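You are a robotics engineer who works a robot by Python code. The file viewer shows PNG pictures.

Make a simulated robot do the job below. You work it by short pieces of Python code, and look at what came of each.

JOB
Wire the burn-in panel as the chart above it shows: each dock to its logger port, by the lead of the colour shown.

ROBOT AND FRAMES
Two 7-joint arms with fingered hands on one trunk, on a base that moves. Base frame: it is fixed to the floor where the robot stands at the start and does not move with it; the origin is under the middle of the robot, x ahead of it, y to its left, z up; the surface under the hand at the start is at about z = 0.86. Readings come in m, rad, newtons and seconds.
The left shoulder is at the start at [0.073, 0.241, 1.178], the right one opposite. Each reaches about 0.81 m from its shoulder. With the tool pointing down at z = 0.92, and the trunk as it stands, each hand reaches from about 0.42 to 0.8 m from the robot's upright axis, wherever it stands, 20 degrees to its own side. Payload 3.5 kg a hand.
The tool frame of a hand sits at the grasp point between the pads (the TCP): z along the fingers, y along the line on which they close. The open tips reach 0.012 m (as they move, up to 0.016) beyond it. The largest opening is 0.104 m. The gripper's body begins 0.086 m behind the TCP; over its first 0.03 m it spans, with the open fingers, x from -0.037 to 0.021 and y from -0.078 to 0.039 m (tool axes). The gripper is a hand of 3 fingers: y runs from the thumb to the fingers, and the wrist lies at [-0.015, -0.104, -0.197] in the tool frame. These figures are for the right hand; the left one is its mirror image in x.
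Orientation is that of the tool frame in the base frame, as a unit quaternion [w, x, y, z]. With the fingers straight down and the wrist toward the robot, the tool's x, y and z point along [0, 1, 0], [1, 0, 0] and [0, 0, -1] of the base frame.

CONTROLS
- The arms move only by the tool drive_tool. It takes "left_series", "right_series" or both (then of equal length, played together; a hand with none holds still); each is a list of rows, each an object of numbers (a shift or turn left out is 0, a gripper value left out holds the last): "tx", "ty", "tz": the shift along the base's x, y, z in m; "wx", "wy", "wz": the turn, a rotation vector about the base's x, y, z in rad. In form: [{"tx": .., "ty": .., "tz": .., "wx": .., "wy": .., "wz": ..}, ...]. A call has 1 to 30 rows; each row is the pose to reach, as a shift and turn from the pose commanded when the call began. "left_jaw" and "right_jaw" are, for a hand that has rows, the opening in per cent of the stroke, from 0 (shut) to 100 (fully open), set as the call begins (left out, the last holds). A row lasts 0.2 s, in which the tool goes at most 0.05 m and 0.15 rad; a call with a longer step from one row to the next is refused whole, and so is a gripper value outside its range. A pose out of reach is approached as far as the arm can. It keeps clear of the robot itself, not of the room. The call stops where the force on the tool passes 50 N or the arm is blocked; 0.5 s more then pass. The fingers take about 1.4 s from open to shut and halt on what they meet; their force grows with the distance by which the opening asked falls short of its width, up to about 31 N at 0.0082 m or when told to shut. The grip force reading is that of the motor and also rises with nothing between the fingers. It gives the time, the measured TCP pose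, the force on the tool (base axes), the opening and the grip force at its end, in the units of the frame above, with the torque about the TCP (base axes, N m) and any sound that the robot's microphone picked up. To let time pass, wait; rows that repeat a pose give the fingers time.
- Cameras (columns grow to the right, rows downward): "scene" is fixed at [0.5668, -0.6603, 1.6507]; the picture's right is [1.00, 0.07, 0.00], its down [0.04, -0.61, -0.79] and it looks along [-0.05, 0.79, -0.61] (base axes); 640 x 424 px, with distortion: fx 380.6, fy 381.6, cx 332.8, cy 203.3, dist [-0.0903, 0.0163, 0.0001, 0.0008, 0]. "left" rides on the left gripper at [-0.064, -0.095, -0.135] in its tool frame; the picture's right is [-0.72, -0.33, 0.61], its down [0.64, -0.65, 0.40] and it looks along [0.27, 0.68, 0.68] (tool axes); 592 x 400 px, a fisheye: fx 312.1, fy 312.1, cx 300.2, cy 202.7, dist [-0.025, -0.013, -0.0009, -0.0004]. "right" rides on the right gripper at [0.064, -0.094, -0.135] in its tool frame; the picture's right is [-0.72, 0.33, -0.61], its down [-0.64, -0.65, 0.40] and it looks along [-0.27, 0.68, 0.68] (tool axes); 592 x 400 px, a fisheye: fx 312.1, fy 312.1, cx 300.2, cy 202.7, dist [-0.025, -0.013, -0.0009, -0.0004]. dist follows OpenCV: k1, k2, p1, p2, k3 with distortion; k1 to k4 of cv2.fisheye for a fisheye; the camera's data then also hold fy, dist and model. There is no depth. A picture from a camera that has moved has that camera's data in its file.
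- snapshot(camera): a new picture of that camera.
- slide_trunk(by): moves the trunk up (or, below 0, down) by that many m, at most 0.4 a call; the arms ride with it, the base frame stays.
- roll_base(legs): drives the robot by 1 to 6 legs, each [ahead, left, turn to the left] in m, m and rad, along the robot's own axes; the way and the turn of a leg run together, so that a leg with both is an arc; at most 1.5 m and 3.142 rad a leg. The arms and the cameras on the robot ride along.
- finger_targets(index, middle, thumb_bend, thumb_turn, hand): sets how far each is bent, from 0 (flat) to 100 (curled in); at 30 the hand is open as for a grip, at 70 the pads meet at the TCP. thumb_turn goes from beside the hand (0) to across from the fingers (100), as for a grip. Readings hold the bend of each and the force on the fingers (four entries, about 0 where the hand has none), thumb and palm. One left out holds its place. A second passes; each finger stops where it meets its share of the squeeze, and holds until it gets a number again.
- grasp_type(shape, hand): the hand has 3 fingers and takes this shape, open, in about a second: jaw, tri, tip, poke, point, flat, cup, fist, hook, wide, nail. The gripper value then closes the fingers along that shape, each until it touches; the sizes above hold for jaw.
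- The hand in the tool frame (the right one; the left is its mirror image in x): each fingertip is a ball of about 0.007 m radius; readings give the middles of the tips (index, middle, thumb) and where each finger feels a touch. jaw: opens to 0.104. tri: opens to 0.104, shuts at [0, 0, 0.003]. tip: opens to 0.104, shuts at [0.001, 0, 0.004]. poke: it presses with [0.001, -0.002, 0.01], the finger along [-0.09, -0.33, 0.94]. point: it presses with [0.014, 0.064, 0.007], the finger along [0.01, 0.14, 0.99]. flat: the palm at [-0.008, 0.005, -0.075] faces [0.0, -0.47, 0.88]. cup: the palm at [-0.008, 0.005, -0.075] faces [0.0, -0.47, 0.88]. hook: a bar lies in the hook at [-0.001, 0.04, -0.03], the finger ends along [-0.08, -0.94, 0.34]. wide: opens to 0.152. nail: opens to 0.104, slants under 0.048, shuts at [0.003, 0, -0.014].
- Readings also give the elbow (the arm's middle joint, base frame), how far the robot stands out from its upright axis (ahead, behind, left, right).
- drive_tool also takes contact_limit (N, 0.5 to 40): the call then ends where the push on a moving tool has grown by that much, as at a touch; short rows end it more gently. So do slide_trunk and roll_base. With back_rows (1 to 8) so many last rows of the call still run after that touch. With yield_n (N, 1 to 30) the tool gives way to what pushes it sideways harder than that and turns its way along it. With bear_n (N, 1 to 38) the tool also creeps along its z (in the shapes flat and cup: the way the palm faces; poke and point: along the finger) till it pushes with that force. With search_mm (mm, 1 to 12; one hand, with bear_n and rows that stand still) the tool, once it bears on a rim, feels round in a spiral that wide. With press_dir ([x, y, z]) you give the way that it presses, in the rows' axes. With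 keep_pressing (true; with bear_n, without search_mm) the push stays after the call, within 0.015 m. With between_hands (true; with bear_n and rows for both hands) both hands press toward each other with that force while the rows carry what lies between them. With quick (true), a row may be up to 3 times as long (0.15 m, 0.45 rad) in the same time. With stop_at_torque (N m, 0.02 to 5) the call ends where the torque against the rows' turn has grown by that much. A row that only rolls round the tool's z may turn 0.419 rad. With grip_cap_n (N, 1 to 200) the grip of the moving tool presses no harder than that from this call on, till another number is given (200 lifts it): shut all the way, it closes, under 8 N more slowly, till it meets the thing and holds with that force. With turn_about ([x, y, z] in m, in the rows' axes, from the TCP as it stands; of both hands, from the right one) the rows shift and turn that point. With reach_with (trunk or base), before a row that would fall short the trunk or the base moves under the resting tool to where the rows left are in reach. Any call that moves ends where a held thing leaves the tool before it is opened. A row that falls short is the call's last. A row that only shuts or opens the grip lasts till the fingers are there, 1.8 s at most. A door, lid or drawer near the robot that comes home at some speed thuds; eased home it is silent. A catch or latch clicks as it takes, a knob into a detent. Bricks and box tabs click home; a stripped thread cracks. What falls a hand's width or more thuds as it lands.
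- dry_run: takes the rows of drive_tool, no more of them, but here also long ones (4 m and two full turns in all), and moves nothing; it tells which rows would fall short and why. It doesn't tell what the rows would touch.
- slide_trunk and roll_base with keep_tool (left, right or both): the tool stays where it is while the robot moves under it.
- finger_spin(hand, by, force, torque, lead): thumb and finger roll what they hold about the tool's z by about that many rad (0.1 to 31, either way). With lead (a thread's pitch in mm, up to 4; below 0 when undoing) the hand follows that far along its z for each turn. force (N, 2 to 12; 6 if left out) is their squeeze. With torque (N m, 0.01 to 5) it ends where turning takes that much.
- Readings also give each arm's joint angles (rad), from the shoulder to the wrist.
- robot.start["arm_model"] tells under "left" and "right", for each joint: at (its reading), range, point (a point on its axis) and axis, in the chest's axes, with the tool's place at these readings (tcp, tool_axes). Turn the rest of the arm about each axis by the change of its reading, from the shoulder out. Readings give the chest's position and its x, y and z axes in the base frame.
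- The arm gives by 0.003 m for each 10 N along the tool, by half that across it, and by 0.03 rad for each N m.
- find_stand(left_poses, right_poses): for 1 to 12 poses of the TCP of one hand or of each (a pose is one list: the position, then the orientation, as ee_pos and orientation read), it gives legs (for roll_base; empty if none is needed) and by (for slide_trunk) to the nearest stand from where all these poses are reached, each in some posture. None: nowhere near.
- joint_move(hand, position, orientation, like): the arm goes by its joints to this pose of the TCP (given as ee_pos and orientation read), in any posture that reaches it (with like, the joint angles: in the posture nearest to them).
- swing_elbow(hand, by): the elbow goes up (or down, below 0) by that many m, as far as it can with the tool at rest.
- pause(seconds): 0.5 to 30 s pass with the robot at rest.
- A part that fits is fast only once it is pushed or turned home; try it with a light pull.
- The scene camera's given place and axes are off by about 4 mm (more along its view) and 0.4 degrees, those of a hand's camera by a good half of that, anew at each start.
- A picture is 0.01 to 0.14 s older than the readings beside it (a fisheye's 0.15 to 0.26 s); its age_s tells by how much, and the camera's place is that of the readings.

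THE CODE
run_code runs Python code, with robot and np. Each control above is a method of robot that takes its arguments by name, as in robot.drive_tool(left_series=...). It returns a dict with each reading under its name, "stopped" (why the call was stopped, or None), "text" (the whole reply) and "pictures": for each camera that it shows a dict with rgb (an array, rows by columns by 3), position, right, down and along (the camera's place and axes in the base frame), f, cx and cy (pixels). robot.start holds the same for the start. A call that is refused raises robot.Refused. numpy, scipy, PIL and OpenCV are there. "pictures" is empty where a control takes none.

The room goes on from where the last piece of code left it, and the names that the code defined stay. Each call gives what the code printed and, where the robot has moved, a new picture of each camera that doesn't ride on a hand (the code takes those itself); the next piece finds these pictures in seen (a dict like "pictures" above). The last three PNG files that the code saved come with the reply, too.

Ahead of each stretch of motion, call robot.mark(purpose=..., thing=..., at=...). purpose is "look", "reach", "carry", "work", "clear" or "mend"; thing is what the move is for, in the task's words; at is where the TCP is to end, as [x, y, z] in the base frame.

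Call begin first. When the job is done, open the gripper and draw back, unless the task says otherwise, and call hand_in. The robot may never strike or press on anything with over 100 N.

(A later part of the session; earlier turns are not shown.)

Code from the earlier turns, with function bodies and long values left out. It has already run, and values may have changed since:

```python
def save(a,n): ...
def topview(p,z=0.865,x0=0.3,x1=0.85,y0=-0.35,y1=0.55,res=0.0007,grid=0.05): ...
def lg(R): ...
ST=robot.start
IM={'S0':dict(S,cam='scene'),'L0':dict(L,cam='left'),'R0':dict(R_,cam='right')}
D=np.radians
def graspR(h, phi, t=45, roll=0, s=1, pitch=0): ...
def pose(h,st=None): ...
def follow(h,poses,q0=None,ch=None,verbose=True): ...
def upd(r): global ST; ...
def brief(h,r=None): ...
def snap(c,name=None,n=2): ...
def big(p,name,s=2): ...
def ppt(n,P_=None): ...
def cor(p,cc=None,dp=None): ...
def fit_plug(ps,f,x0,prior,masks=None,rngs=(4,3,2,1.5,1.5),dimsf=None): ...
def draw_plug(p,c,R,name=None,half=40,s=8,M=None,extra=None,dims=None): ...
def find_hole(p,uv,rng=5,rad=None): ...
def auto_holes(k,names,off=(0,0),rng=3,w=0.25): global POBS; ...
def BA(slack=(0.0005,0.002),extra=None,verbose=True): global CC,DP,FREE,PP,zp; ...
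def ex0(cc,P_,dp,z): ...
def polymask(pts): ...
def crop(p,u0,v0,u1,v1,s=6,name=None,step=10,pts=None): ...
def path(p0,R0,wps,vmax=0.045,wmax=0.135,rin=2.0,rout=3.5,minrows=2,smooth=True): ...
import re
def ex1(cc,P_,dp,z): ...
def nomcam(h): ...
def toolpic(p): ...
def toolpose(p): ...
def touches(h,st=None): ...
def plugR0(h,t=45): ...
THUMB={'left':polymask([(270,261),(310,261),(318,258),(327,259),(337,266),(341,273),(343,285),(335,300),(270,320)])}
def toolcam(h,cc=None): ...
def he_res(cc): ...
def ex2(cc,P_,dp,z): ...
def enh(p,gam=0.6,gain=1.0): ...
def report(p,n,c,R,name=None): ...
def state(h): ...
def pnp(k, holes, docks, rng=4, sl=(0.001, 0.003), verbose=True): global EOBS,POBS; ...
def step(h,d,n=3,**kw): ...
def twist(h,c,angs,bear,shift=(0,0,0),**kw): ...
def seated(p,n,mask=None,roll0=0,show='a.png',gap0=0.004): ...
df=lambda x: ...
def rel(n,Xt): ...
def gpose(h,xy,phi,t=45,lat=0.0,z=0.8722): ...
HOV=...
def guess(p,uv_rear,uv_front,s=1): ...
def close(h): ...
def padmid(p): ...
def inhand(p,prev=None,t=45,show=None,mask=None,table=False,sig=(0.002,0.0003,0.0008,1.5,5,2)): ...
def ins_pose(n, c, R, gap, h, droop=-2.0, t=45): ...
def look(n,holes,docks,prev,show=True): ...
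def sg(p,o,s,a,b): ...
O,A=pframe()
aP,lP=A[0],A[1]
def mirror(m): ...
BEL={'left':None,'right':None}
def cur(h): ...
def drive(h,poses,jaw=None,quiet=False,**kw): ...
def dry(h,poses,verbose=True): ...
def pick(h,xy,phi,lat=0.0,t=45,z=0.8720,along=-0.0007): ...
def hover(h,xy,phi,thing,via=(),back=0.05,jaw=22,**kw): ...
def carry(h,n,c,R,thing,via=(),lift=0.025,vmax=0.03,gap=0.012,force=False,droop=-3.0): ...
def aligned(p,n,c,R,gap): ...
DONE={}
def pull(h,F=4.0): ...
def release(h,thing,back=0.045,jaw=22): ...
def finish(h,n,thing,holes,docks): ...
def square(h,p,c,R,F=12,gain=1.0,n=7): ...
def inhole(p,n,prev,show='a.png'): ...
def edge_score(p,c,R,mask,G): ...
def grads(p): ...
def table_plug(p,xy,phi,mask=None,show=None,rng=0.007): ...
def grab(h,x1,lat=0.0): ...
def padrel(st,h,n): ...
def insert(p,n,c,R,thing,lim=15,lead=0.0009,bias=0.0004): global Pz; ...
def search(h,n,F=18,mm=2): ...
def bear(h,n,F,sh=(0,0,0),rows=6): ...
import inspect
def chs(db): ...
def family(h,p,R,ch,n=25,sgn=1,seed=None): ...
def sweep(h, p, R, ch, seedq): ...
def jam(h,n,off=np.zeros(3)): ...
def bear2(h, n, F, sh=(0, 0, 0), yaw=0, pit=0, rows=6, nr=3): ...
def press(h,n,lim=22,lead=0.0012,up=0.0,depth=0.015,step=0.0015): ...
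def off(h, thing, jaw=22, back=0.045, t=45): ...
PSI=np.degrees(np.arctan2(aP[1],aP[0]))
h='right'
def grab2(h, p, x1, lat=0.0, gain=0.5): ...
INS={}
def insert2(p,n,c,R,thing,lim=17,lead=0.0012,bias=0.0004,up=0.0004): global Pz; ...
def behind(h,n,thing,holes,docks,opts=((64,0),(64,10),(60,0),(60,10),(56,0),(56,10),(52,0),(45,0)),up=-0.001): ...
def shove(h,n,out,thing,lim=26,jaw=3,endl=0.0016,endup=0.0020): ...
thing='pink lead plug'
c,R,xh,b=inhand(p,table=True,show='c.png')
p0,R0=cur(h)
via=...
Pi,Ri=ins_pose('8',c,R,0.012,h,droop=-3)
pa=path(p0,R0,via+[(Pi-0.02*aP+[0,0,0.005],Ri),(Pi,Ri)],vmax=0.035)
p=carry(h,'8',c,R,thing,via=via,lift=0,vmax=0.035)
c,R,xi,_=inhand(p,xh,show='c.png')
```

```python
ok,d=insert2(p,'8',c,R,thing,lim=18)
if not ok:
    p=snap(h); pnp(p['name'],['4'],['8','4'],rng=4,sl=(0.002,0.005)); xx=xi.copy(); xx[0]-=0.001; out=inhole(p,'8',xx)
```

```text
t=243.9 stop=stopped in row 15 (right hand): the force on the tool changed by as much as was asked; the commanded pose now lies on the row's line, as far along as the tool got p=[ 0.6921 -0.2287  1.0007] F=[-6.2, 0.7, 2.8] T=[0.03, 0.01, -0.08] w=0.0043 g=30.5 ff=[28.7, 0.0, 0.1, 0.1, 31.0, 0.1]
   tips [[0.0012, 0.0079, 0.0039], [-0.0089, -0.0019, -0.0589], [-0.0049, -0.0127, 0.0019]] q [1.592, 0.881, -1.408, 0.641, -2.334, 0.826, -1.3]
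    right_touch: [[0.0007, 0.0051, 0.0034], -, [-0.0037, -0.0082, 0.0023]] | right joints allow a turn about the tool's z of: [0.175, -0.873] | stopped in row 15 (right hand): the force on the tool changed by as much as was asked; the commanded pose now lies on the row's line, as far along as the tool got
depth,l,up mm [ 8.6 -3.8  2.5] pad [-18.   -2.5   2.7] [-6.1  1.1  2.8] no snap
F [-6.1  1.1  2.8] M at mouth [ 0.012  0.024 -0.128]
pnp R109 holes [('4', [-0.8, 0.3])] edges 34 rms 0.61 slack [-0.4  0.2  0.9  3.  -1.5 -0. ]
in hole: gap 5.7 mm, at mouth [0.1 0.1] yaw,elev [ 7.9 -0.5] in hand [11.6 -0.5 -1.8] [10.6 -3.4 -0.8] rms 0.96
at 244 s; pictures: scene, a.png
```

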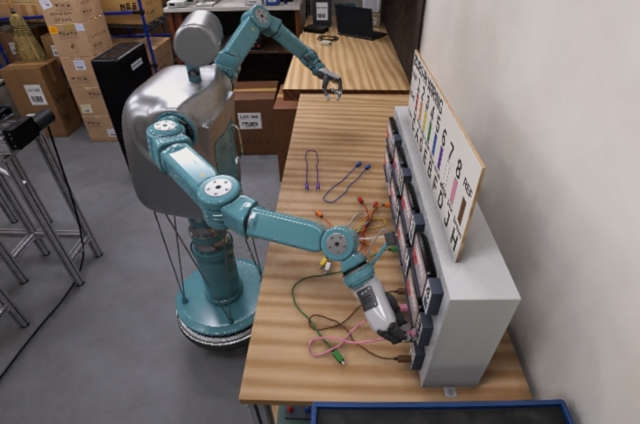

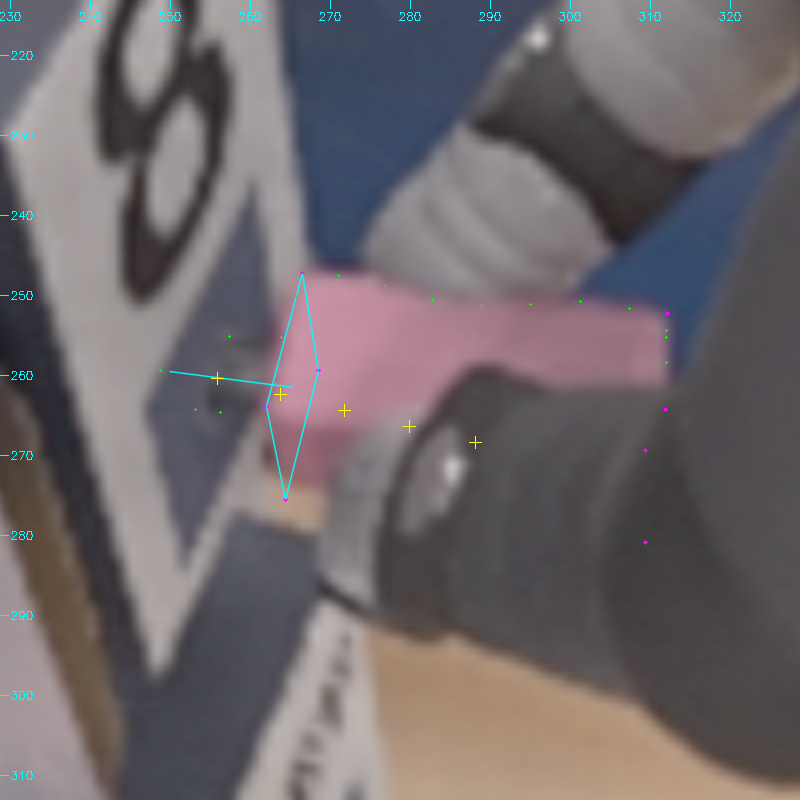

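```python
ok,d=bear2(h,'8',16,(0,0.0052,-0.0003),rows=7,nr=3)
if not ok:
    p=snap(h); pnp(p['name'],['4'],['8','4'],rng=4,sl=(0.002,0.005)); xx=out[2].copy(); xx[3]=D(6); out=inhole(p,'8',xx)
```

```text
t=245.7 stop=None p=[ 0.6941 -0.2275  1.0016] F=[-15.8, -0.3, 1.7] T=[0.04, 0.05, -0.07] w=0.0043 g=30.9 ff=[28.5, 0.0, 0.1, 0.1, 31.5, 0.0]
   tips [[0.0012, 0.0079, 0.0039], [-0.0089, -0.0019, -0.0589], [-0.0071, -0.0107, 0.0022]] q [1.599, 0.845, -1.408, 0.579, -2.328, 0.82, -1.321]
    left_mean force: [-0.25, -0.12, -0.11] | right_mean force: [-14.3, -1.4, 2.59] | right_touch: [[-0.0004, 0.0046, 0.0033], -, [-0.0055, -0.0069, 0.0021]] | right joints allow a turn about the tool's z of: [0.0, -0.873]
depth,l,up mm [10.7 -2.8  3.4] pad [-16.9  -2.1   2.8] [-15.8   0.6   1.7] no snap
F [-15.8   0.6   1.7] M at mouth [ 0.033 -0.033 -0.134]
pnp R110 holes [('4', [-0.7, 0.1])] edges 33 rms 0.58 slack [-0.7  1.   1.6  2.4 -1.1  1.7]
in hole: gap 5.8 mm, at mouth [ 0.6 -0.7] yaw,elev [10.4 -2.4] in hand [10.5  0.1 -1.9] [13.7 -1.7 -0. ] rms 1.10
at 246 s; pictures: scene, a.png
```

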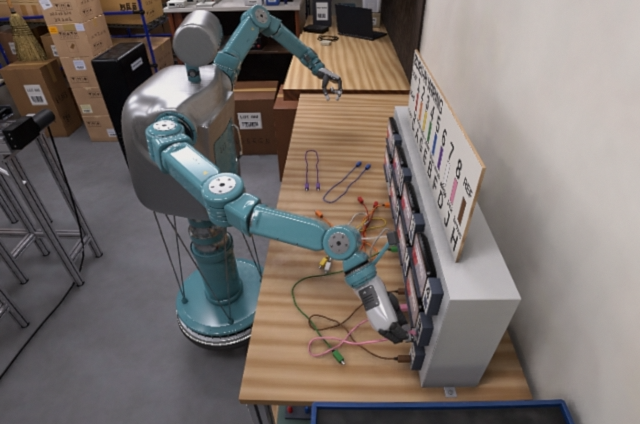

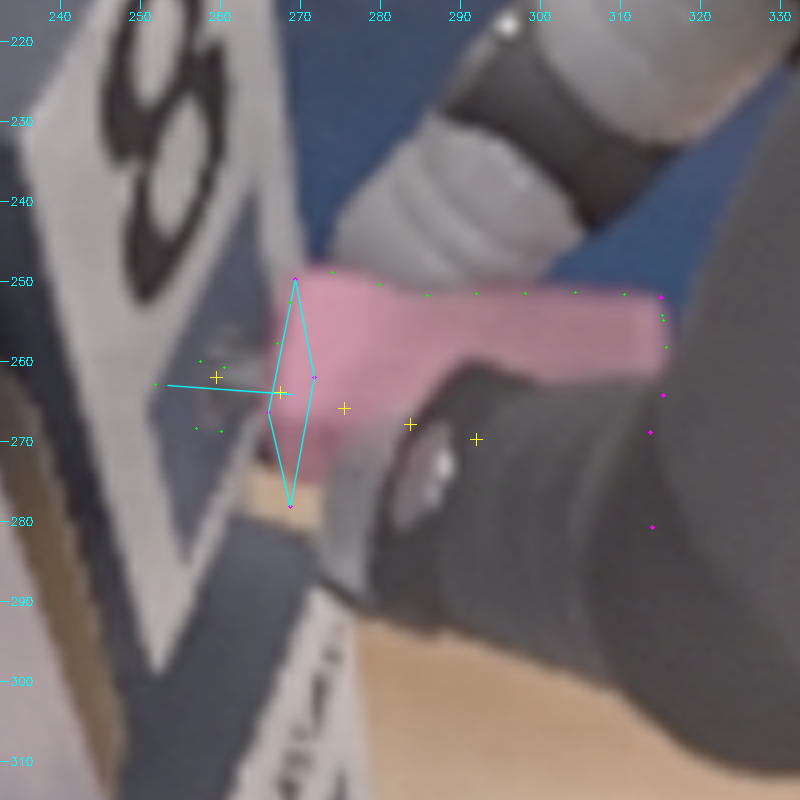

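```python
BEL[h]=None; p0,R0=cur(h); d=np.array([-0.0050,0.0008,-0.0003])@A
drive(h,[(p0+d*0.5,R0),(p0+d,R0),(p0+d,R0)]); BEL[h]=None; print(padrel(ST,h,'8')); jam(h,'8')
p=snap(h); pnp(p['name'],['4'],['8','4'],rng=4,sl=(0.002,0.005)); xx=out[2].copy(); xx[3]=D(6); out=inhole(p,'8',xx)
tp,tR=toolpose(cor(p)); print('pad by vision',np.round(A@(tp+tR@padmid(p)-ppt('8'))*1e3,1))
```

```text
t=246.6 stop=None p=[ 0.694  -0.2272  1.0004] F=[-5.7, -5.3, 2.6] T=[0.0, -0.05, -0.12] w=0.0044 g=30.7 ff=[33.8, 0.1, 0.0, 0.1, 29.2, 0.0]
   tips [[0.001, 0.009, 0.0045], [-0.0089, -0.0019, -0.0589], [-0.005, -0.0105, 0.0013]] q [1.593, 0.876, -1.412, 0.644, -2.346, 0.834, -1.281]
    right_touch: [[-0.0002, 0.0054, 0.0038], -, [-0.0035, -0.0067, 0.002]] | right joints allow a turn about the tool's z of: [0.175, -0.873]
(array([-16.2,  -2.4,   2.2]), array([-6. , -5. ,  2.6]))
F [-6.  -5.   2.6] M at mouth [ 0.017 -0.041 -0.056]
pnp R111 holes [('4', [-0.7, 0.3])] edges 33 rms 0.65 slack [-0.4 -0.2  1.3  2.5 -0.6 -2.7]
in hole: gap 5.8 mm, at mouth [ 0.5 -0.4] yaw,elev [ 8.9 -2.5] in hand [10.5  0.5 -2. ] [12.1 -1.5  0.1] rms 1.02
pad by vision [-16.   -2.6   2.3]
at 247 s; pictures: scene, a.png
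```

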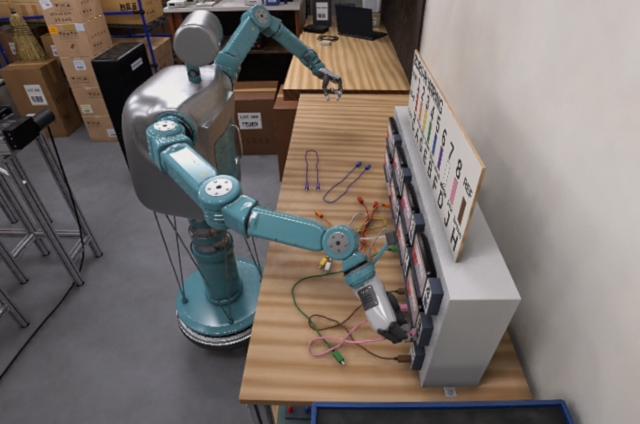

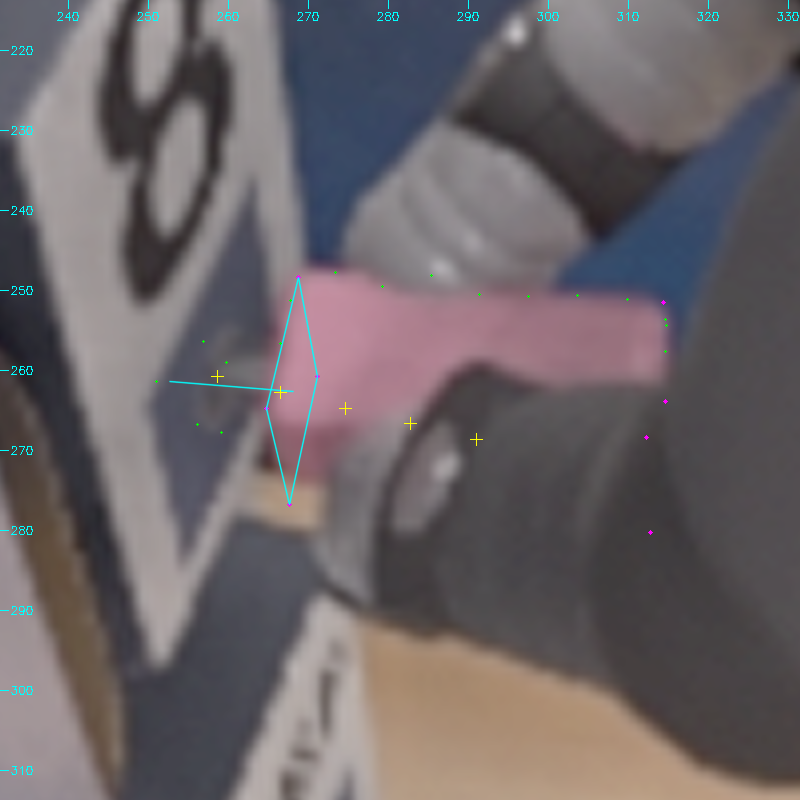

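```python
def drift(n,F):
    # sideways give (m, to the left) of the trunk under a push of F newtons at socket n
    b=np.array(ST['robot x, y, heading']); return 0.00041*F*(ppt(n)[1]-b[1])
def shove(h,n,out,thing,lim=26,jaw=3,endup=0.0018):
    p,x,pv,rel_=out; hs=1 if h=='right' else -1; p0,R0=cur(h); m0=pose(h)[0]
    s0=np.array([rel_[0]-0.0025,0.5*rel_[1],rel_[2]+0.0018]); d0=(s0-pv)@A; side=np.array([0,-s0[1],endup-s0[2]])@A
    pa=[(p0+d0*0.5,R0),(p0+d0,R0),(p0+d0,R0)]+[(p0+d0+aP*0.002*i+side*np.clip(i/4,0,1)-drift(n,19)*lP*np.clip((i-1)/6,0,1),R0) for i in range(1,17)]
    r=drive(h,pa,jaw=jaw,contact_limit=lim); ok='snap' in r['text']
    print('moved',np.round(A@(pose(h)[0]-m0)*1e3,1),'pad',*padrel(ST,h,n),'SNAP' if ok else 'no snap'); jam(h,n); return ok
pc,Rc=INS['cmd']; pc=pc+np.array([0,0.006,-0.0006])@A; pc=pc+aP*((pose(h)[0]-pc)@aP+0.0040); INS['cmd']=(pc,Rc)
src=inspect.getsource(behind).replace("def behind(h,n,thing,holes,docks,","def behind(h,n,thing,holes,docks,first=(-0.002,0,0),").replace("pa=[(pc-0.002*aP,Rc)]+path(pc-0.002*aP,Rc,","f1=np.array(first)@A; pa=[(pc+f1,Rc)]+path(pc+f1,Rc,")
exec(src)
out=behind(h,'8',thing,['4'],['8','4'],first=(-0.002,-0.0035,0))
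```

```text
t,roll 64 0 rows 7
t=248.4 stop=None p=[ 0.6646 -0.2306  0.9957] F=[0.5, 0.7, 0.4] T=[0.01, -0.02, -0.01] w=0.0179 g=0.0 ff=[0.0, 0.1, 0.0, 0.0, 0.1, 0.1]
   tips [[-0.0003, 0.0174, 0.0034], [-0.0075, -0.0031, -0.048], [0.0006, -0.0174, 0.003]] q [1.323, 1.183, -1.333, 1.108, -2.819, 0.574, -0.518]
    right joints allow a turn about the tool's z of: [1.047, 0.0]
pnp R112 holes [('4', [-0.1, 0.7])] edges 35 rms 0.69 slack [0.  2.3 1.3 1.2 0.8 2. ]
seated 8 gap,l,up mm [ 5.48 -0.14  0.18] deg [ 4.5 -4.7 -9.2] sd [0.39 0.24 0.3 ] [0.7 0.8 0.8] rms 0.73
pad by vision [-41.8  -4.1  -0.5] relief [-38.2  -3.1  -3. ]
at 248 s; pictures: scene, a.png, b.png
```

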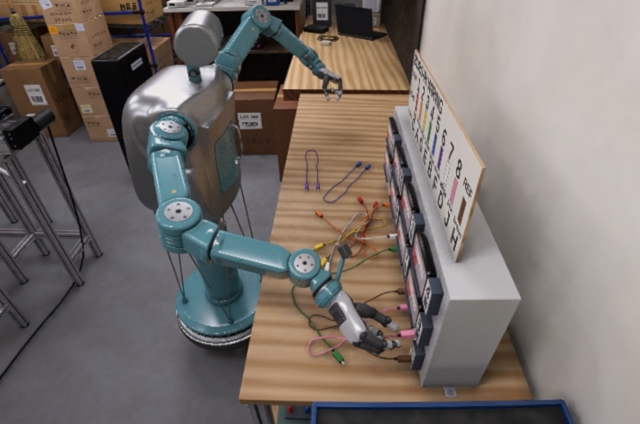

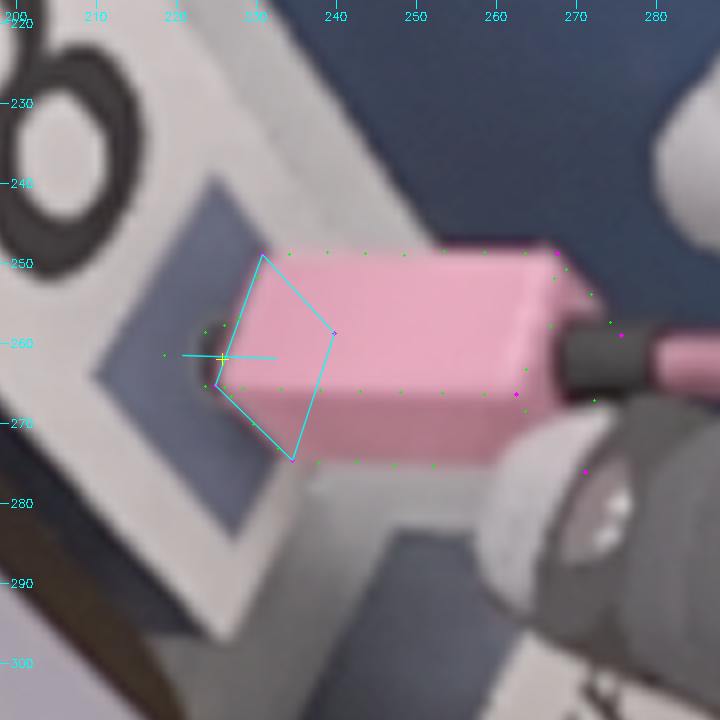

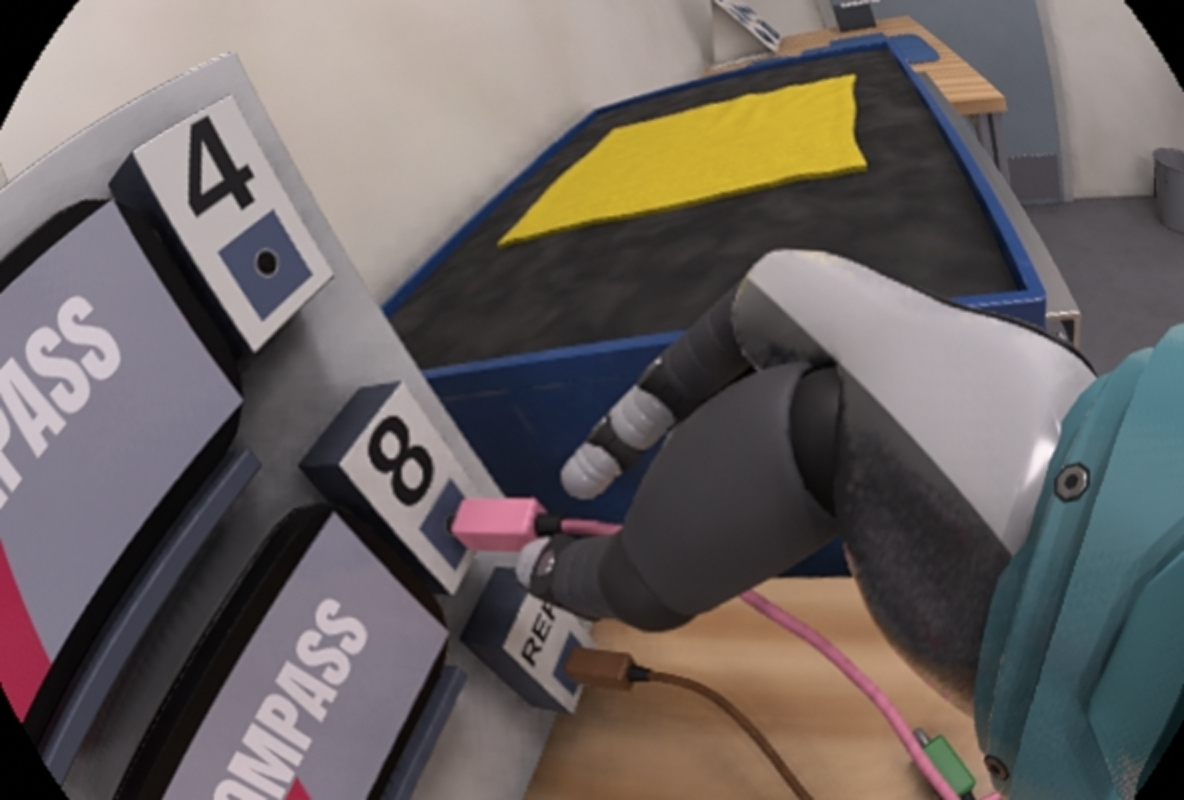

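```python
print(ST['robot x, y, heading'])
ok=shove(h,'8',out,thing)
p=snap(h); pnp(p['name'],['4'],['8','4'],rng=4,sl=(0.002,0.005))
x,b=seated(p,'8',THUMB[h],-9,gap0=0.001 if ok else 0.005,show='a.png')
tp,tR=toolpose(cor(p)); print('pad by vision',np.round(A@(tp+tR@padmid(p)-ppt('8'))*1e3,1)); print(ST['robot x, y, heading'])
```

```text
[-0.0005, 0.4254, 0.007]
t=252.7 stop=None p=[ 0.6907 -0.2235  0.9977] F=[-11.2, -2.0, 1.9] T=[0.0, 0.04, -0.07] w=0.0061 g=11.8 ff=[13.9, 0.0, 0.0, 0.1, 12.3, 0.1]
   tips [[0.0005, 0.0111, 0.0043], [-0.0085, -0.003, -0.0574], [-0.0038, -0.0109, 0.0019]] q [1.365, 1.068, -1.332, 0.962, -2.789, 0.565, -0.586]
    right_touch: [[-0.0001, 0.0068, 0.0044], -, [-0.0031, -0.0064, 0.0019]] | right joints allow a turn about the tool's z of: [0.873, 0.0] | heard: snap
moved [26.5  5.5  2. ] pad [-17.7   0.6   0.1] [-11.3  -1.3   1.9] SNAP
F [-11.3  -1.3   1.9] M at mouth [ 0.008  0.044 -0.035]
pnp R113 holes [('4', [-0.1, 0.8])] edges 34 rms 0.79 slack [ 0.3  1.1  2.   2.8 -2.2  1.1]
seated 8 gap,l,up mm [0.77 0.17 0.  ] deg [  1.2  -2.5 -13.9] sd [0.35 0.28 0.31] [0.8 0.8 2. ] rms 0.74
pad by vision [-17.    0.9   0.4]
[-0.0005, 0.4254, 0.007]
at 253 s; pictures: scene, a.png
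```

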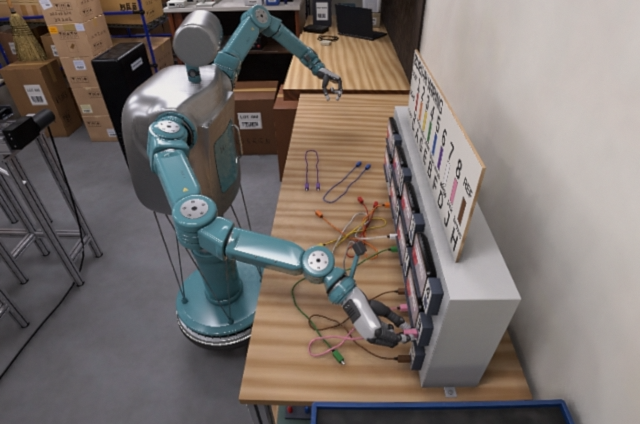

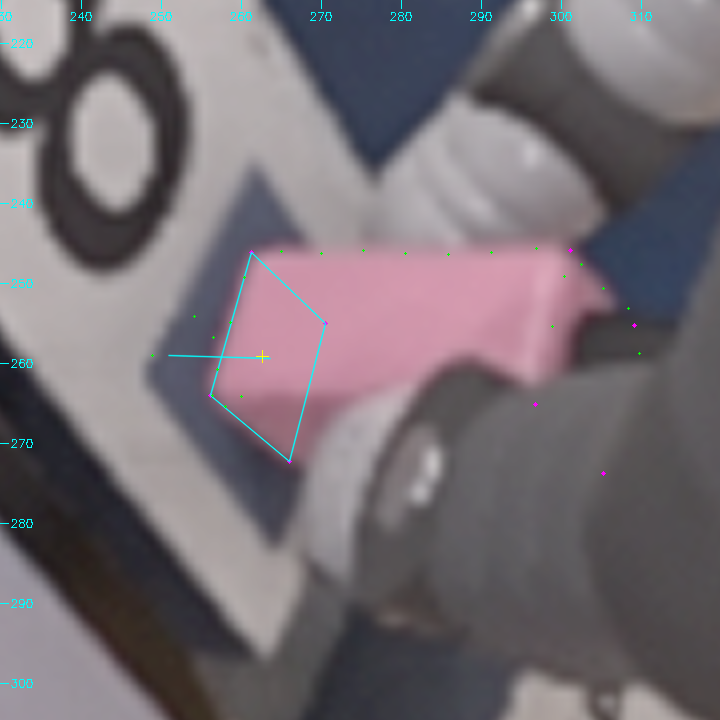

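```python
def pull(h,F=4.0):
    f=-(np.array(ST[h+'_contact_force'])@aP); d=(max(f,0)+F)/2000.
    m0=pose(h)[0]; p0,R0=cur(h); Fl=np.array(ST[h+'_contact_force'])@lP
    sd_=lP*0.00041*(max(f,0)+F)*(m0[1]-ST['robot x, y, heading'][1])*(1 if f>8 else 0.5)
    r=drive(h,[(p0+(sd_-aP*d)*0.5,R0),(p0+sd_-aP*d,R0),(p0+sd_-aP*d,R0)],quiet=True); BEL[h]=None
    f=np.array(ST[h+'_contact_force'])@aP
    print('pull: cmd %.1f mm, moved %.1f mm, force along %.1f N'%(d*1e3,(m0-pose(h)[0])@aP*1e3,f),np.round(A@np.array(ST[h+'_contact_force']),1),r['stopped'],re.findall('heard.*',r['text'])); return f
BEL[h]=None
f=pull(h,F=5)
off(h,thing)
p=snap(h,n=3); pnp(p['name'],['4'],['8','4'],rng=5,sl=(0.002,0.005))
x,b=seated(p,'8',HOV[h],-13,gap0=0.001,show='a.png'); DONE['8']=x
big(p,'b.png')
s=snap('scene',n=4); save(topview(cor(s),0.867,0.30,0.76,-0.3,0.7,0.00075),'c.png')
```

```text
pull: cmd 8.1 mm, moved 0.3 mm, force along -0.1 N [-0.1 -3.2  2.3] None []
t=255.6 stop=None p=[ 0.658  -0.2251  1.0294] F=[0.2, 0.4, -0.3] T=[-0.01, 0.0, -0.01] w=0.0225 g=0.1 ff=[0.1, 0.1, 0.1, 0.1, 0.0, 0.0]
   tips [[0.0009, 0.0188, 0.0048], [-0.0085, -0.0044, -0.0474], [-0.0003, -0.0191, 0.0027]] q [1.578, 1.138, -1.388, 1.056, -2.377, 0.878, -1.171]
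    right joints allow a turn about the tool's z of: [0.698, -1.571]
pnp R114 holes [('4', [-0.2, 0.1])] edges 36 rms 0.86 slack [-0.4  0.6  1.6  1.5 -3.1 -1.5]
seated 8 gap,l,up mm [ 1.01  0.23 -0.01] deg [  0.7  -2.4 -10. ] sd [0.31 0.21 0.34] [0.8 1.4 0.8] rms 0.59
at 256 s; pictures: scene, a.png, b.png, c.png
```

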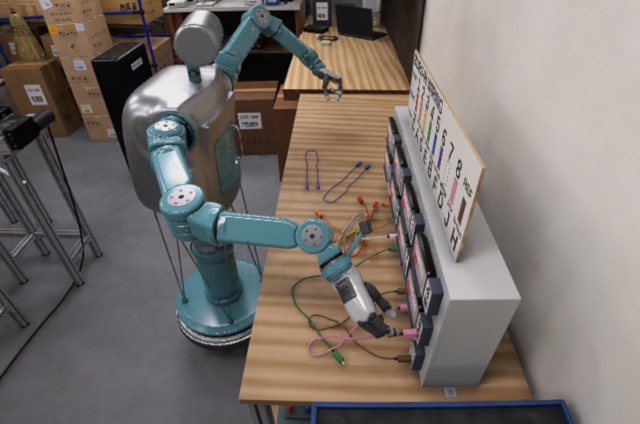

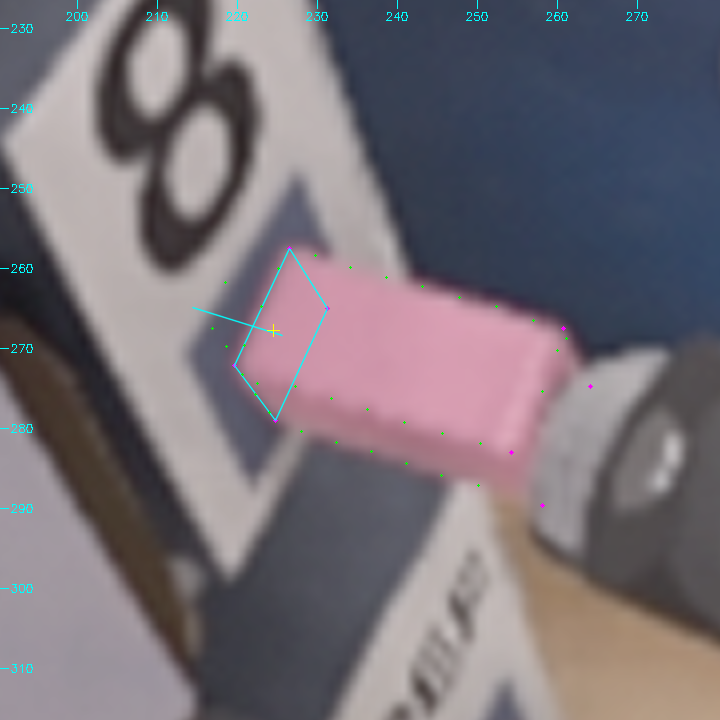

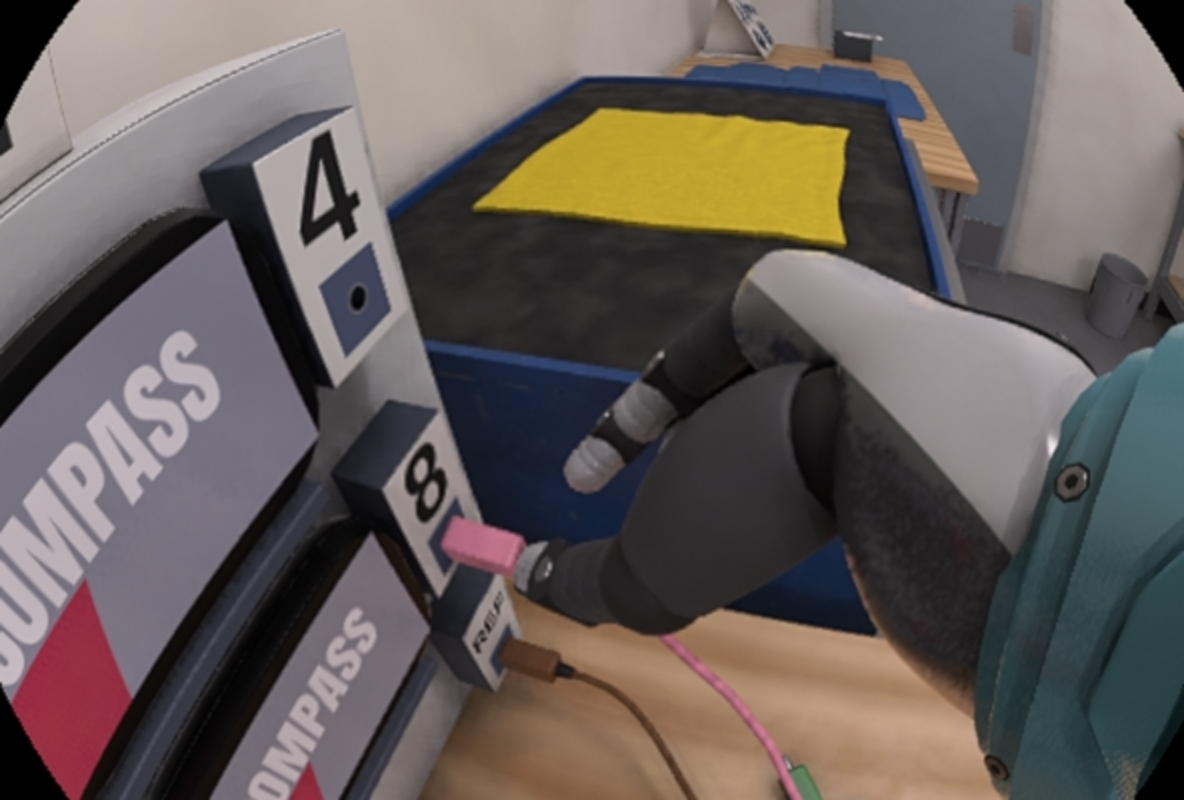

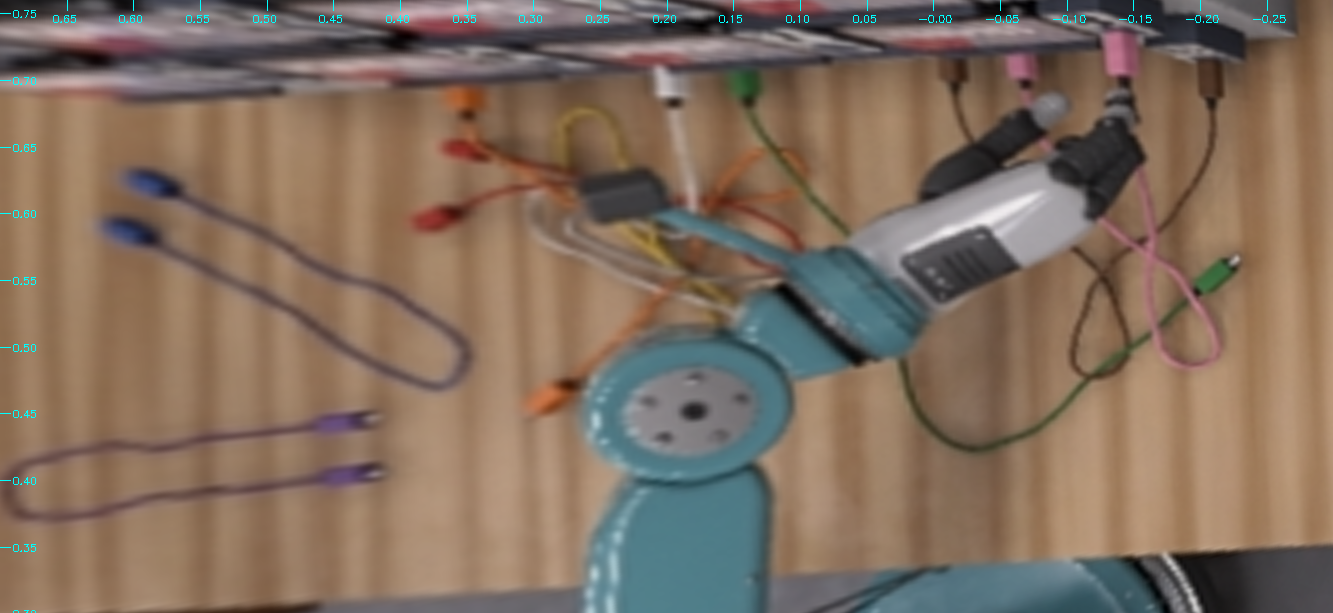

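```python
p0,R0=cur(h)
G,Rg=gpose(h,(0.5953,0.372),114); Hv=G+[-0.022,-0.015,0.035]
pa=path(p0,R0,[(np.array([0.58,-0.10,1.03]),graspR(h,15)),(np.array([0.54,0.15,0.99]),graspR(h,70)),(Hv,Rg)]); print(len(pa))
dry(h,pa+[(G,Rg)]); q,o=follow(h,pa+[(G,Rg)])
for xy,phi in(((0.39,0.33),120),((0.39,0.33),145),((0.39,0.33),170)):
    G2,R2=gpose(h,xy,phi); pb=path(G,Rg,[(G+[-0.02,0,0.04],Rg),(G2+[0,0,0.03],R2),(G2,R2)])
    dry(h,pa[::2]+[(G,Rg)]+pb); follow(h,pb,q)
for xy,phi in(((0.585,0.60),68),((0.62,0.58),68)):
    G2,R2=gpose(h,xy,phi); pb=path(G,Rg,[(G+[-0.02,0,0.04],Rg),(G2+[0,0,0.03],R2),(G2,R2)])
    dry(h,pa[::2]+[(G,Rg)]+pb); follow(h,pb,q)
```

```text
20
every row is in reach
  max err 0.0134 min margin 0.00 end q [ 1.06  0.44 -0.92  1.15 -1.51  0.88 -3.  ] elbow [0.308 0.076 1.014]
every row is in reach
  max err 0.0009 min margin 0.00 end q [ 0.86  1.04 -1.14  2.05 -1.58  0.57 -2.74] elbow [ 0.197 -0.063  1.048]
right hand would fall short: row 18, 19 (row 18: joint 3, 5 at its end (1 is at the shoulder); short by 0.018 m and 0.052 rad; another posture of the arm reaches the last pose; with reach_with the robot looks for a place from which the rows are in reach)
  max err 0.0712 min margin 0.00 end q [ 0.62  0.59 -0.54  1.73 -1.52  1.38 -3.  ] elbow [0.213 0.028 0.954]
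right hand would fall short: row 19, 20, 21, 22, 23, 24 (row 19: joint 3, 5 at its end (1 is at the shoulder); short by 0.011 m and 0.07 rad; another posture of the arm reaches the last pose; with reach_with the robot looks for a place from which the rows are in reach)
  max err 0.1702 min margin 0.00 end q [ 0.84  0.37 -0.62  1.37 -1.5   1.76 -3.  ] elbow [0.274 0.09  0.966]
every row is in reach
  max err 0.0001 min margin 0.01 end q [ 1.56 -0.13 -1.98  1.23 -2.72  0.91 -0.45] elbow [0.364 0.251 1.115]
every row is in reach
  max err 0.0001 min margin 0.01 end q [ 1.54 -0.1  -1.94  1.13 -2.7   0.81 -0.55] elbow [0.365 0.241 1.109]
at 256 s; pictures: scene
```

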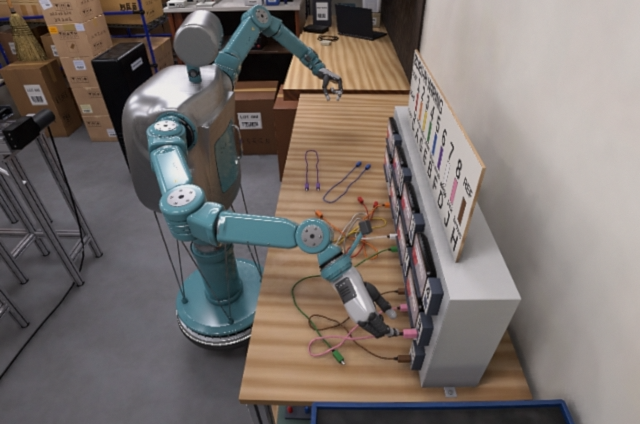

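```python
SPH=np.array([[0,0.018,0.004,0.008],[0,0.030,-0.012,0.009],[0.003,0.040,-0.035,0.011],[-0.012,0.038,-0.04,0.011],[0.008,0.030,-0.075,0.013],[-0.015,0.028,-0.078,0.014],
 [0.005,0.012,-0.10,0.018],[-0.02,0.012,-0.10,0.018],[-0.008,-0.02,-0.115,0.03],[-0.012,-0.06,-0.15,0.035],[-0.015,-0.104,-0.197,0.05],[0.064,-0.094,-0.135,0.022],[0,-0.019,0.003,0.009],[0,-0.04,-0.035,0.014],[0,-0.05,-0.075,0.024]])
def clear(h,poses,plugs=None):
    best=(1,None)
    S=SPH.copy()
    if h=='left': S[:,0]*=-1
    O=ppt('E')
    for k,(p_,R_) in enumerate(poses):
        C=p_+S[:,:3]@R_.T; a=(C-O)@aP
        d1=-a-S[:,3]; d2=np.hypot(np.maximum(-a-0.026,0),np.maximum(0.955-C[:,2],0))-S[:,3]
        d=np.minimum(d1,d2); d[C[:,1]>0.52]=1; d[C[:,2]>1.45]=1; nm=['panel']*len(d)
        for n in (DONE if plugs is None else plugs):
            q=(C-ppt(n))@A.T; dd=np.linalg.norm(np.c_[np.maximum(-q[:,0]-0.036,0),q[:,1:]],axis=1)-0.008-S[:,3]
            for i in np.where(dd<d)[0]: nm[i]=n
            d=np.minimum(d,dd)
        i=d.argmin()
        if d[i]<best[0]: best=(round(float(d[i]),4),k,int(i),nm[i])
    return best
print(list(DONE))
thing='red lead plug'
G,Rg=gpose(h,(0.5953,0.372),115); Hv=G+[-0.004,-0.022,0.035]
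pa=path(p0,R0,[(np.array([0.59,-0.17,1.07]),graspR(h,8)),(np.array([0.53,0.0,1.04]),graspR(h,35)),(np.array([0.535,0.22,0.97]),graspR(h,85)),(Hv,Rg)]); print(len(pa))
r=dry(h,pa+[(G,Rg)]); print(clear(h,pa[1:]),clear(h,[(Hv,Rg)]),clear(h,[(G,Rg)]))
```

```text
['H', 'REF', 'E', 'J', '8']
20
every row is in reach
(0.0147, 18, 5, 'panel') (0.0147, 0, 5, 'panel') (0.0205, 0, 6, 'panel')
at 256 s; pictures: scene
```

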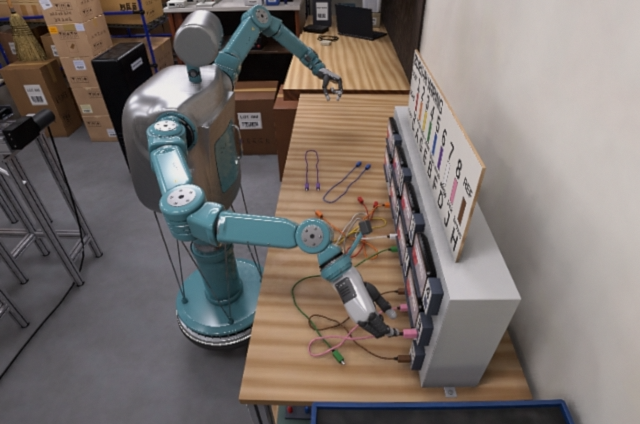

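```python
DONE.setdefault('A',None); DONE.setdefault('D',None)
Hv=G+[-0.014,-0.024,0.035]
pa=path(p0,R0,[(np.array([0.59,-0.17,1.07]),graspR(h,8)),(np.array([0.53,0.0,1.04]),graspR(h,35)),(np.array([0.53,0.22,0.97]),graspR(h,85)),(Hv,Rg)])
r=dry(h,pa+[(G,Rg)]); print(clear(h,pa[1:]),clear(h,[(G,Rg)]))
if 'every row' in r['text']:
    robot.mark(purpose='reach',thing=thing,at=G.tolist()); drive(h,pa,jaw=22); p=snap(h,n=3)
    big(p,'b.png'); print('rot err',np.degrees(lg(pose(h)[1]@Rg.T)).round(1),(pose(h)[0]-Hv).round(4))
```

```text
every row is in reach
(0.0248, 18, 5, 'panel') (0.0032, 0, 5, 'A')
t=259.9 stop=None p=[0.5838 0.3431 0.9077] F=[-0.1, -0.2, -0.6] T=[-0.01, -0.01, 0.01] w=0.0227 g=0.0 ff=[0.1, 0.1, 0.0, 0.0, 0.1, 0.1]
   tips [[0.0009, 0.0188, 0.0048], [-0.0085, -0.0044, -0.0474], [-0.0003, -0.0191, 0.0027]] q [1.213, 0.623, -1.169, 1.29, -1.278, 0.794, -3.014]
    right joints allow a turn about the tool's z of: [1.92, 0.0]
rot err [ 0.2  0.2 -0.1] [ 0.0007 -0.0034  0.0005]
at 260 s; pictures: scene, b.png
```

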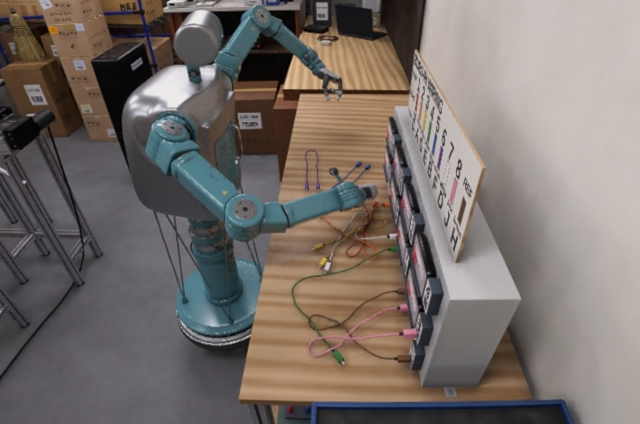

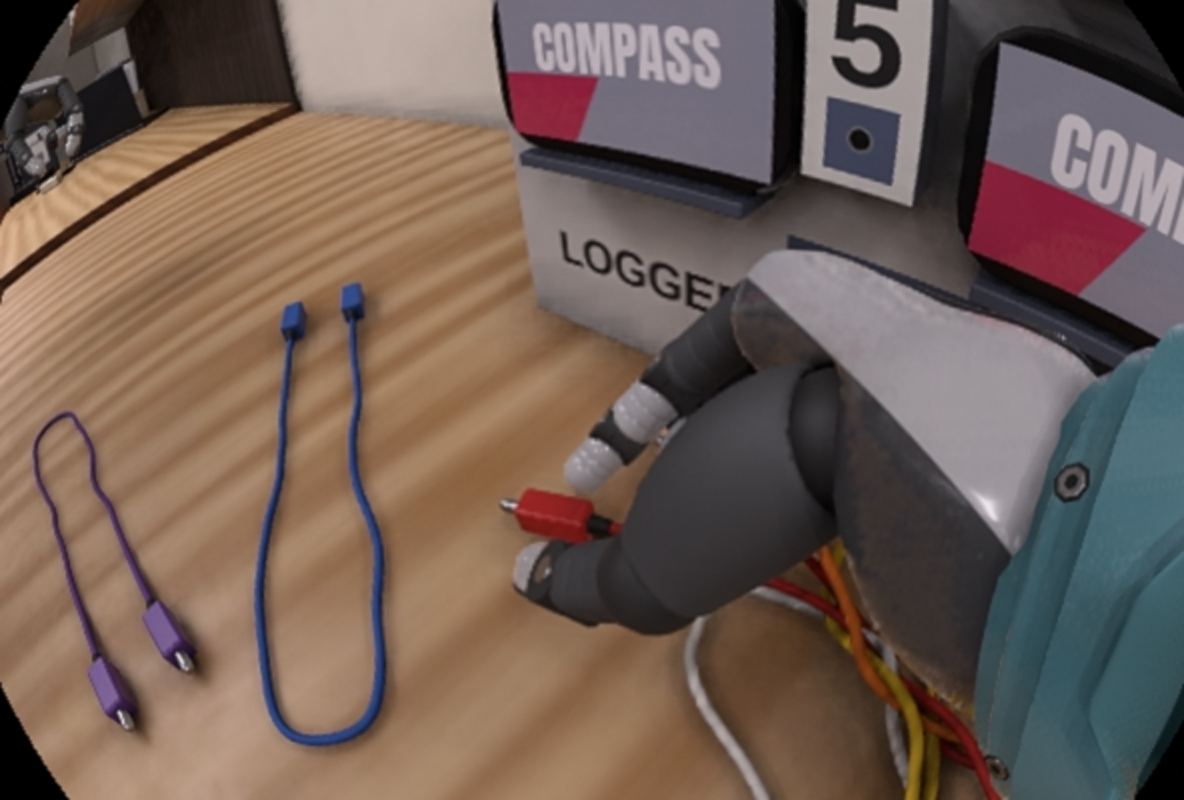

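```python
pnp(p['name'],['5'],['5'],rng=5,sl=(0.002,0.004))
x1,b=table_plug(p,(0.5953,0.372),118,show='a.png')
tp,tR=toolpose(cor(p)); print('vision tool',tp.round(4),'cmd',cur(h)[0].round(4),'reading',pose(h)[0])
for ph in (116,112):
    G,Rg=gpose(h,x1[:2],ph); pb=path(*cur(h),[(G,Rg)],vmax=0.005,rin=0,rout=0); dry(h,pb); follow(h,pb); print(clear(h,[(G,Rg)]))
for k in ((0.585,0.60),(0.62,0.58)): pass
gb=guess(p,(292,336),(294,312),2),guess(p,(353,317),(352,294),2); print(gb)
gp=guess(p,(157,612),(178,652),2),guess(p,(103,666),(121,708),2); print(gp)
```

```text
pnp R116 holes [('5', [0.2, 0.2])] edges 17 rms 0.42 slack [-0.1  0.4 -1.2  0.9 -0.4  0.2]
plug centre [0.595  0.3721] phi,roll,pitch [115.9  -1.2   0. ] score 0.74 rms 0.88 n 32
vision tool [0.5814 0.3427 0.9068] cmd [0.5831 0.3465 0.9072] reading [0.5838 0.3431 0.9077]
right hand would fall short: row 5, 6, 7, 8, 9 (row 5: joint 7 at its end (1 is at the shoulder); short by 0.006 m and 0.017 rad; another posture of the arm reaches the last pose; with reach_with the robot looks for a place from which the rows are in reach)
  max err 0.0311 min margin 0.00 end q [ 1.05  0.41 -0.85  1.1  -1.53  0.95 -3.  ] elbow [0.309 0.085 1.01 ]
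(0.0035, 0, 5, 'A')
every row is in reach
  max err 0.0001 min margin 0.02 end q [ 1.06  0.47 -0.96  1.19 -1.52  0.83 -2.98] elbow [0.305 0.069 1.015]
(0.0038, 0, 5, 'A')
((array([0.5823, 0.5998]), np.float64(65.44973492830047)), (array([0.6178, 0.581 ]), np.float64(64.69086896324373)))
((array([0.4423, 0.4434]), np.float64(-84.35011268001168)), (array([0.4035, 0.4382]), np.float64(-84.09810283587503)))
at 260 s; pictures: scene, a.png
```

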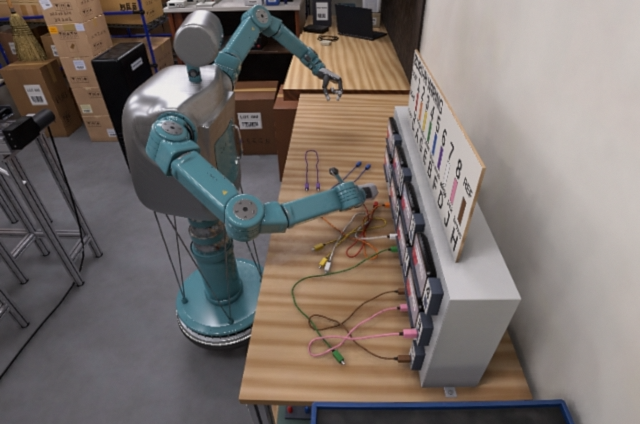

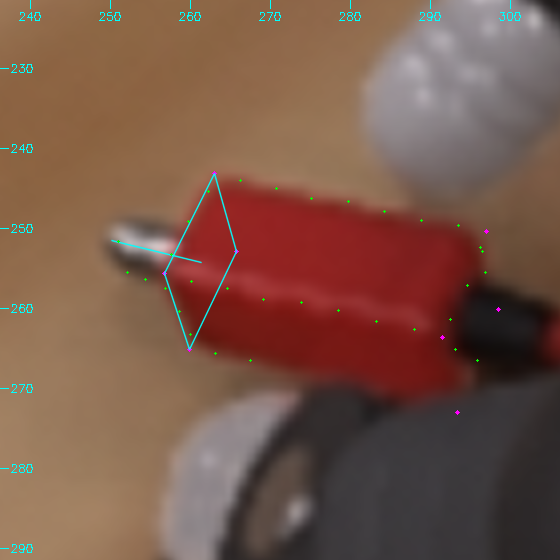

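```python
def pick(h,xy,phi,lat=0.0,t=45,z=0.8720,along=-0.0007):
    G,Rg=gpose(h,xy,phi,t,lat,z); G=G+along*np.array([np.cos(D(phi)),np.sin(D(phi)),0]); p0,R0=cur(h)
    pa=path(p0,R0,[(G+[0,0,0.016]-0.008*Rg[:,2]*[1,1,0],Rg),(G+[0,0,0.007]-0.004*Rg[:,2]*[1,1,0],Rg)],vmax=0.005,wmax=0.04,rin=0,rout=0)+[(G+[0,0,0.003],Rg),(G+[0,0,0.001],Rg),(G-[0,0,0.0003],Rg),(G-[0,0,0.0008],Rg)]
    drive(h,pa,contact_limit=2.0)
    dz=pose(h)[0][2]-z; print('dz',round(dz,4),'dxy',(pose(h)[0]-G)[:2])
    return dz
def close(h):
    ff=ST[h+'_finger forces']; up=0.0007 if ff[0]+ff[4]>1.2 else 0.0
    r=upd(robot.drive_tool(**{h+'_series':[dict(tz=up)]*3,h+'_jaw':0})); brief(h)
x1[2]=D(110)
g=grab(h,x1,0.0)
if g: c,R,xh=g
big(IM[list(IM)[-1]],'b.png')
```

```text
t=262.7 stop=None p=[0.5966 0.37   0.8727] F=[0.7, -0.6, 1.6] T=[-0.03, 0.02, -0.02] w=0.0224 g=0.0 ff=[0.0, 0.1, 0.0, 0.0, 1.0, 0.0]
   tips [[0.0009, 0.0188, 0.0048], [-0.0085, -0.0044, -0.0474], [-0.0003, -0.0191, 0.0027]] q [1.18, 0.543, -1.21, 1.223, -1.358, 0.668, -2.943]
    right_touch: [-, -, [-0.0062, -0.0215, 0.0117]] | right joints allow a turn about the tool's z of: [1.745, 0.0]
dz 0.0007 dxy [-0.0003  0.0002]
t=264.0 stop=None p=[0.5974 0.3686 0.8721] F=[-0.4, -0.2, 1.9] T=[0.0, 0.01, 0.01] w=0.007 g=14.3 ff=[22.2, 0.0, 0.1, 0.0, 22.6, 0.0]
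   tips [[0.0007, 0.0098, 0.004], [-0.0087, -0.0042, -0.0523], [0.0005, -0.0115, 0.0035]] q [1.178, 0.543, -1.211, 1.223, -1.358, 0.668, -2.944]
    left_mean force: [-0.08, 0.21, 0.08] | right_mean force: [0.14, -0.13, 1.65] | right_touch: [[0.0011, 0.0057, 0.0041], -, [0.0007, -0.0072, 0.0028]] | right joints allow a turn about the tool's z of: [1.745, 0.0]
in hand: mm [14.37 -0.82 -2.05] deg [ 5.8  0.6 -1.1] sd [0.17 0.29 0.39] [0.8 0.7 1.3] rms 0.94 n 23 tip(a,l,up) [26.9  2.3 -4.3]
at 264 s; pictures: scene, c.png, b.png
```

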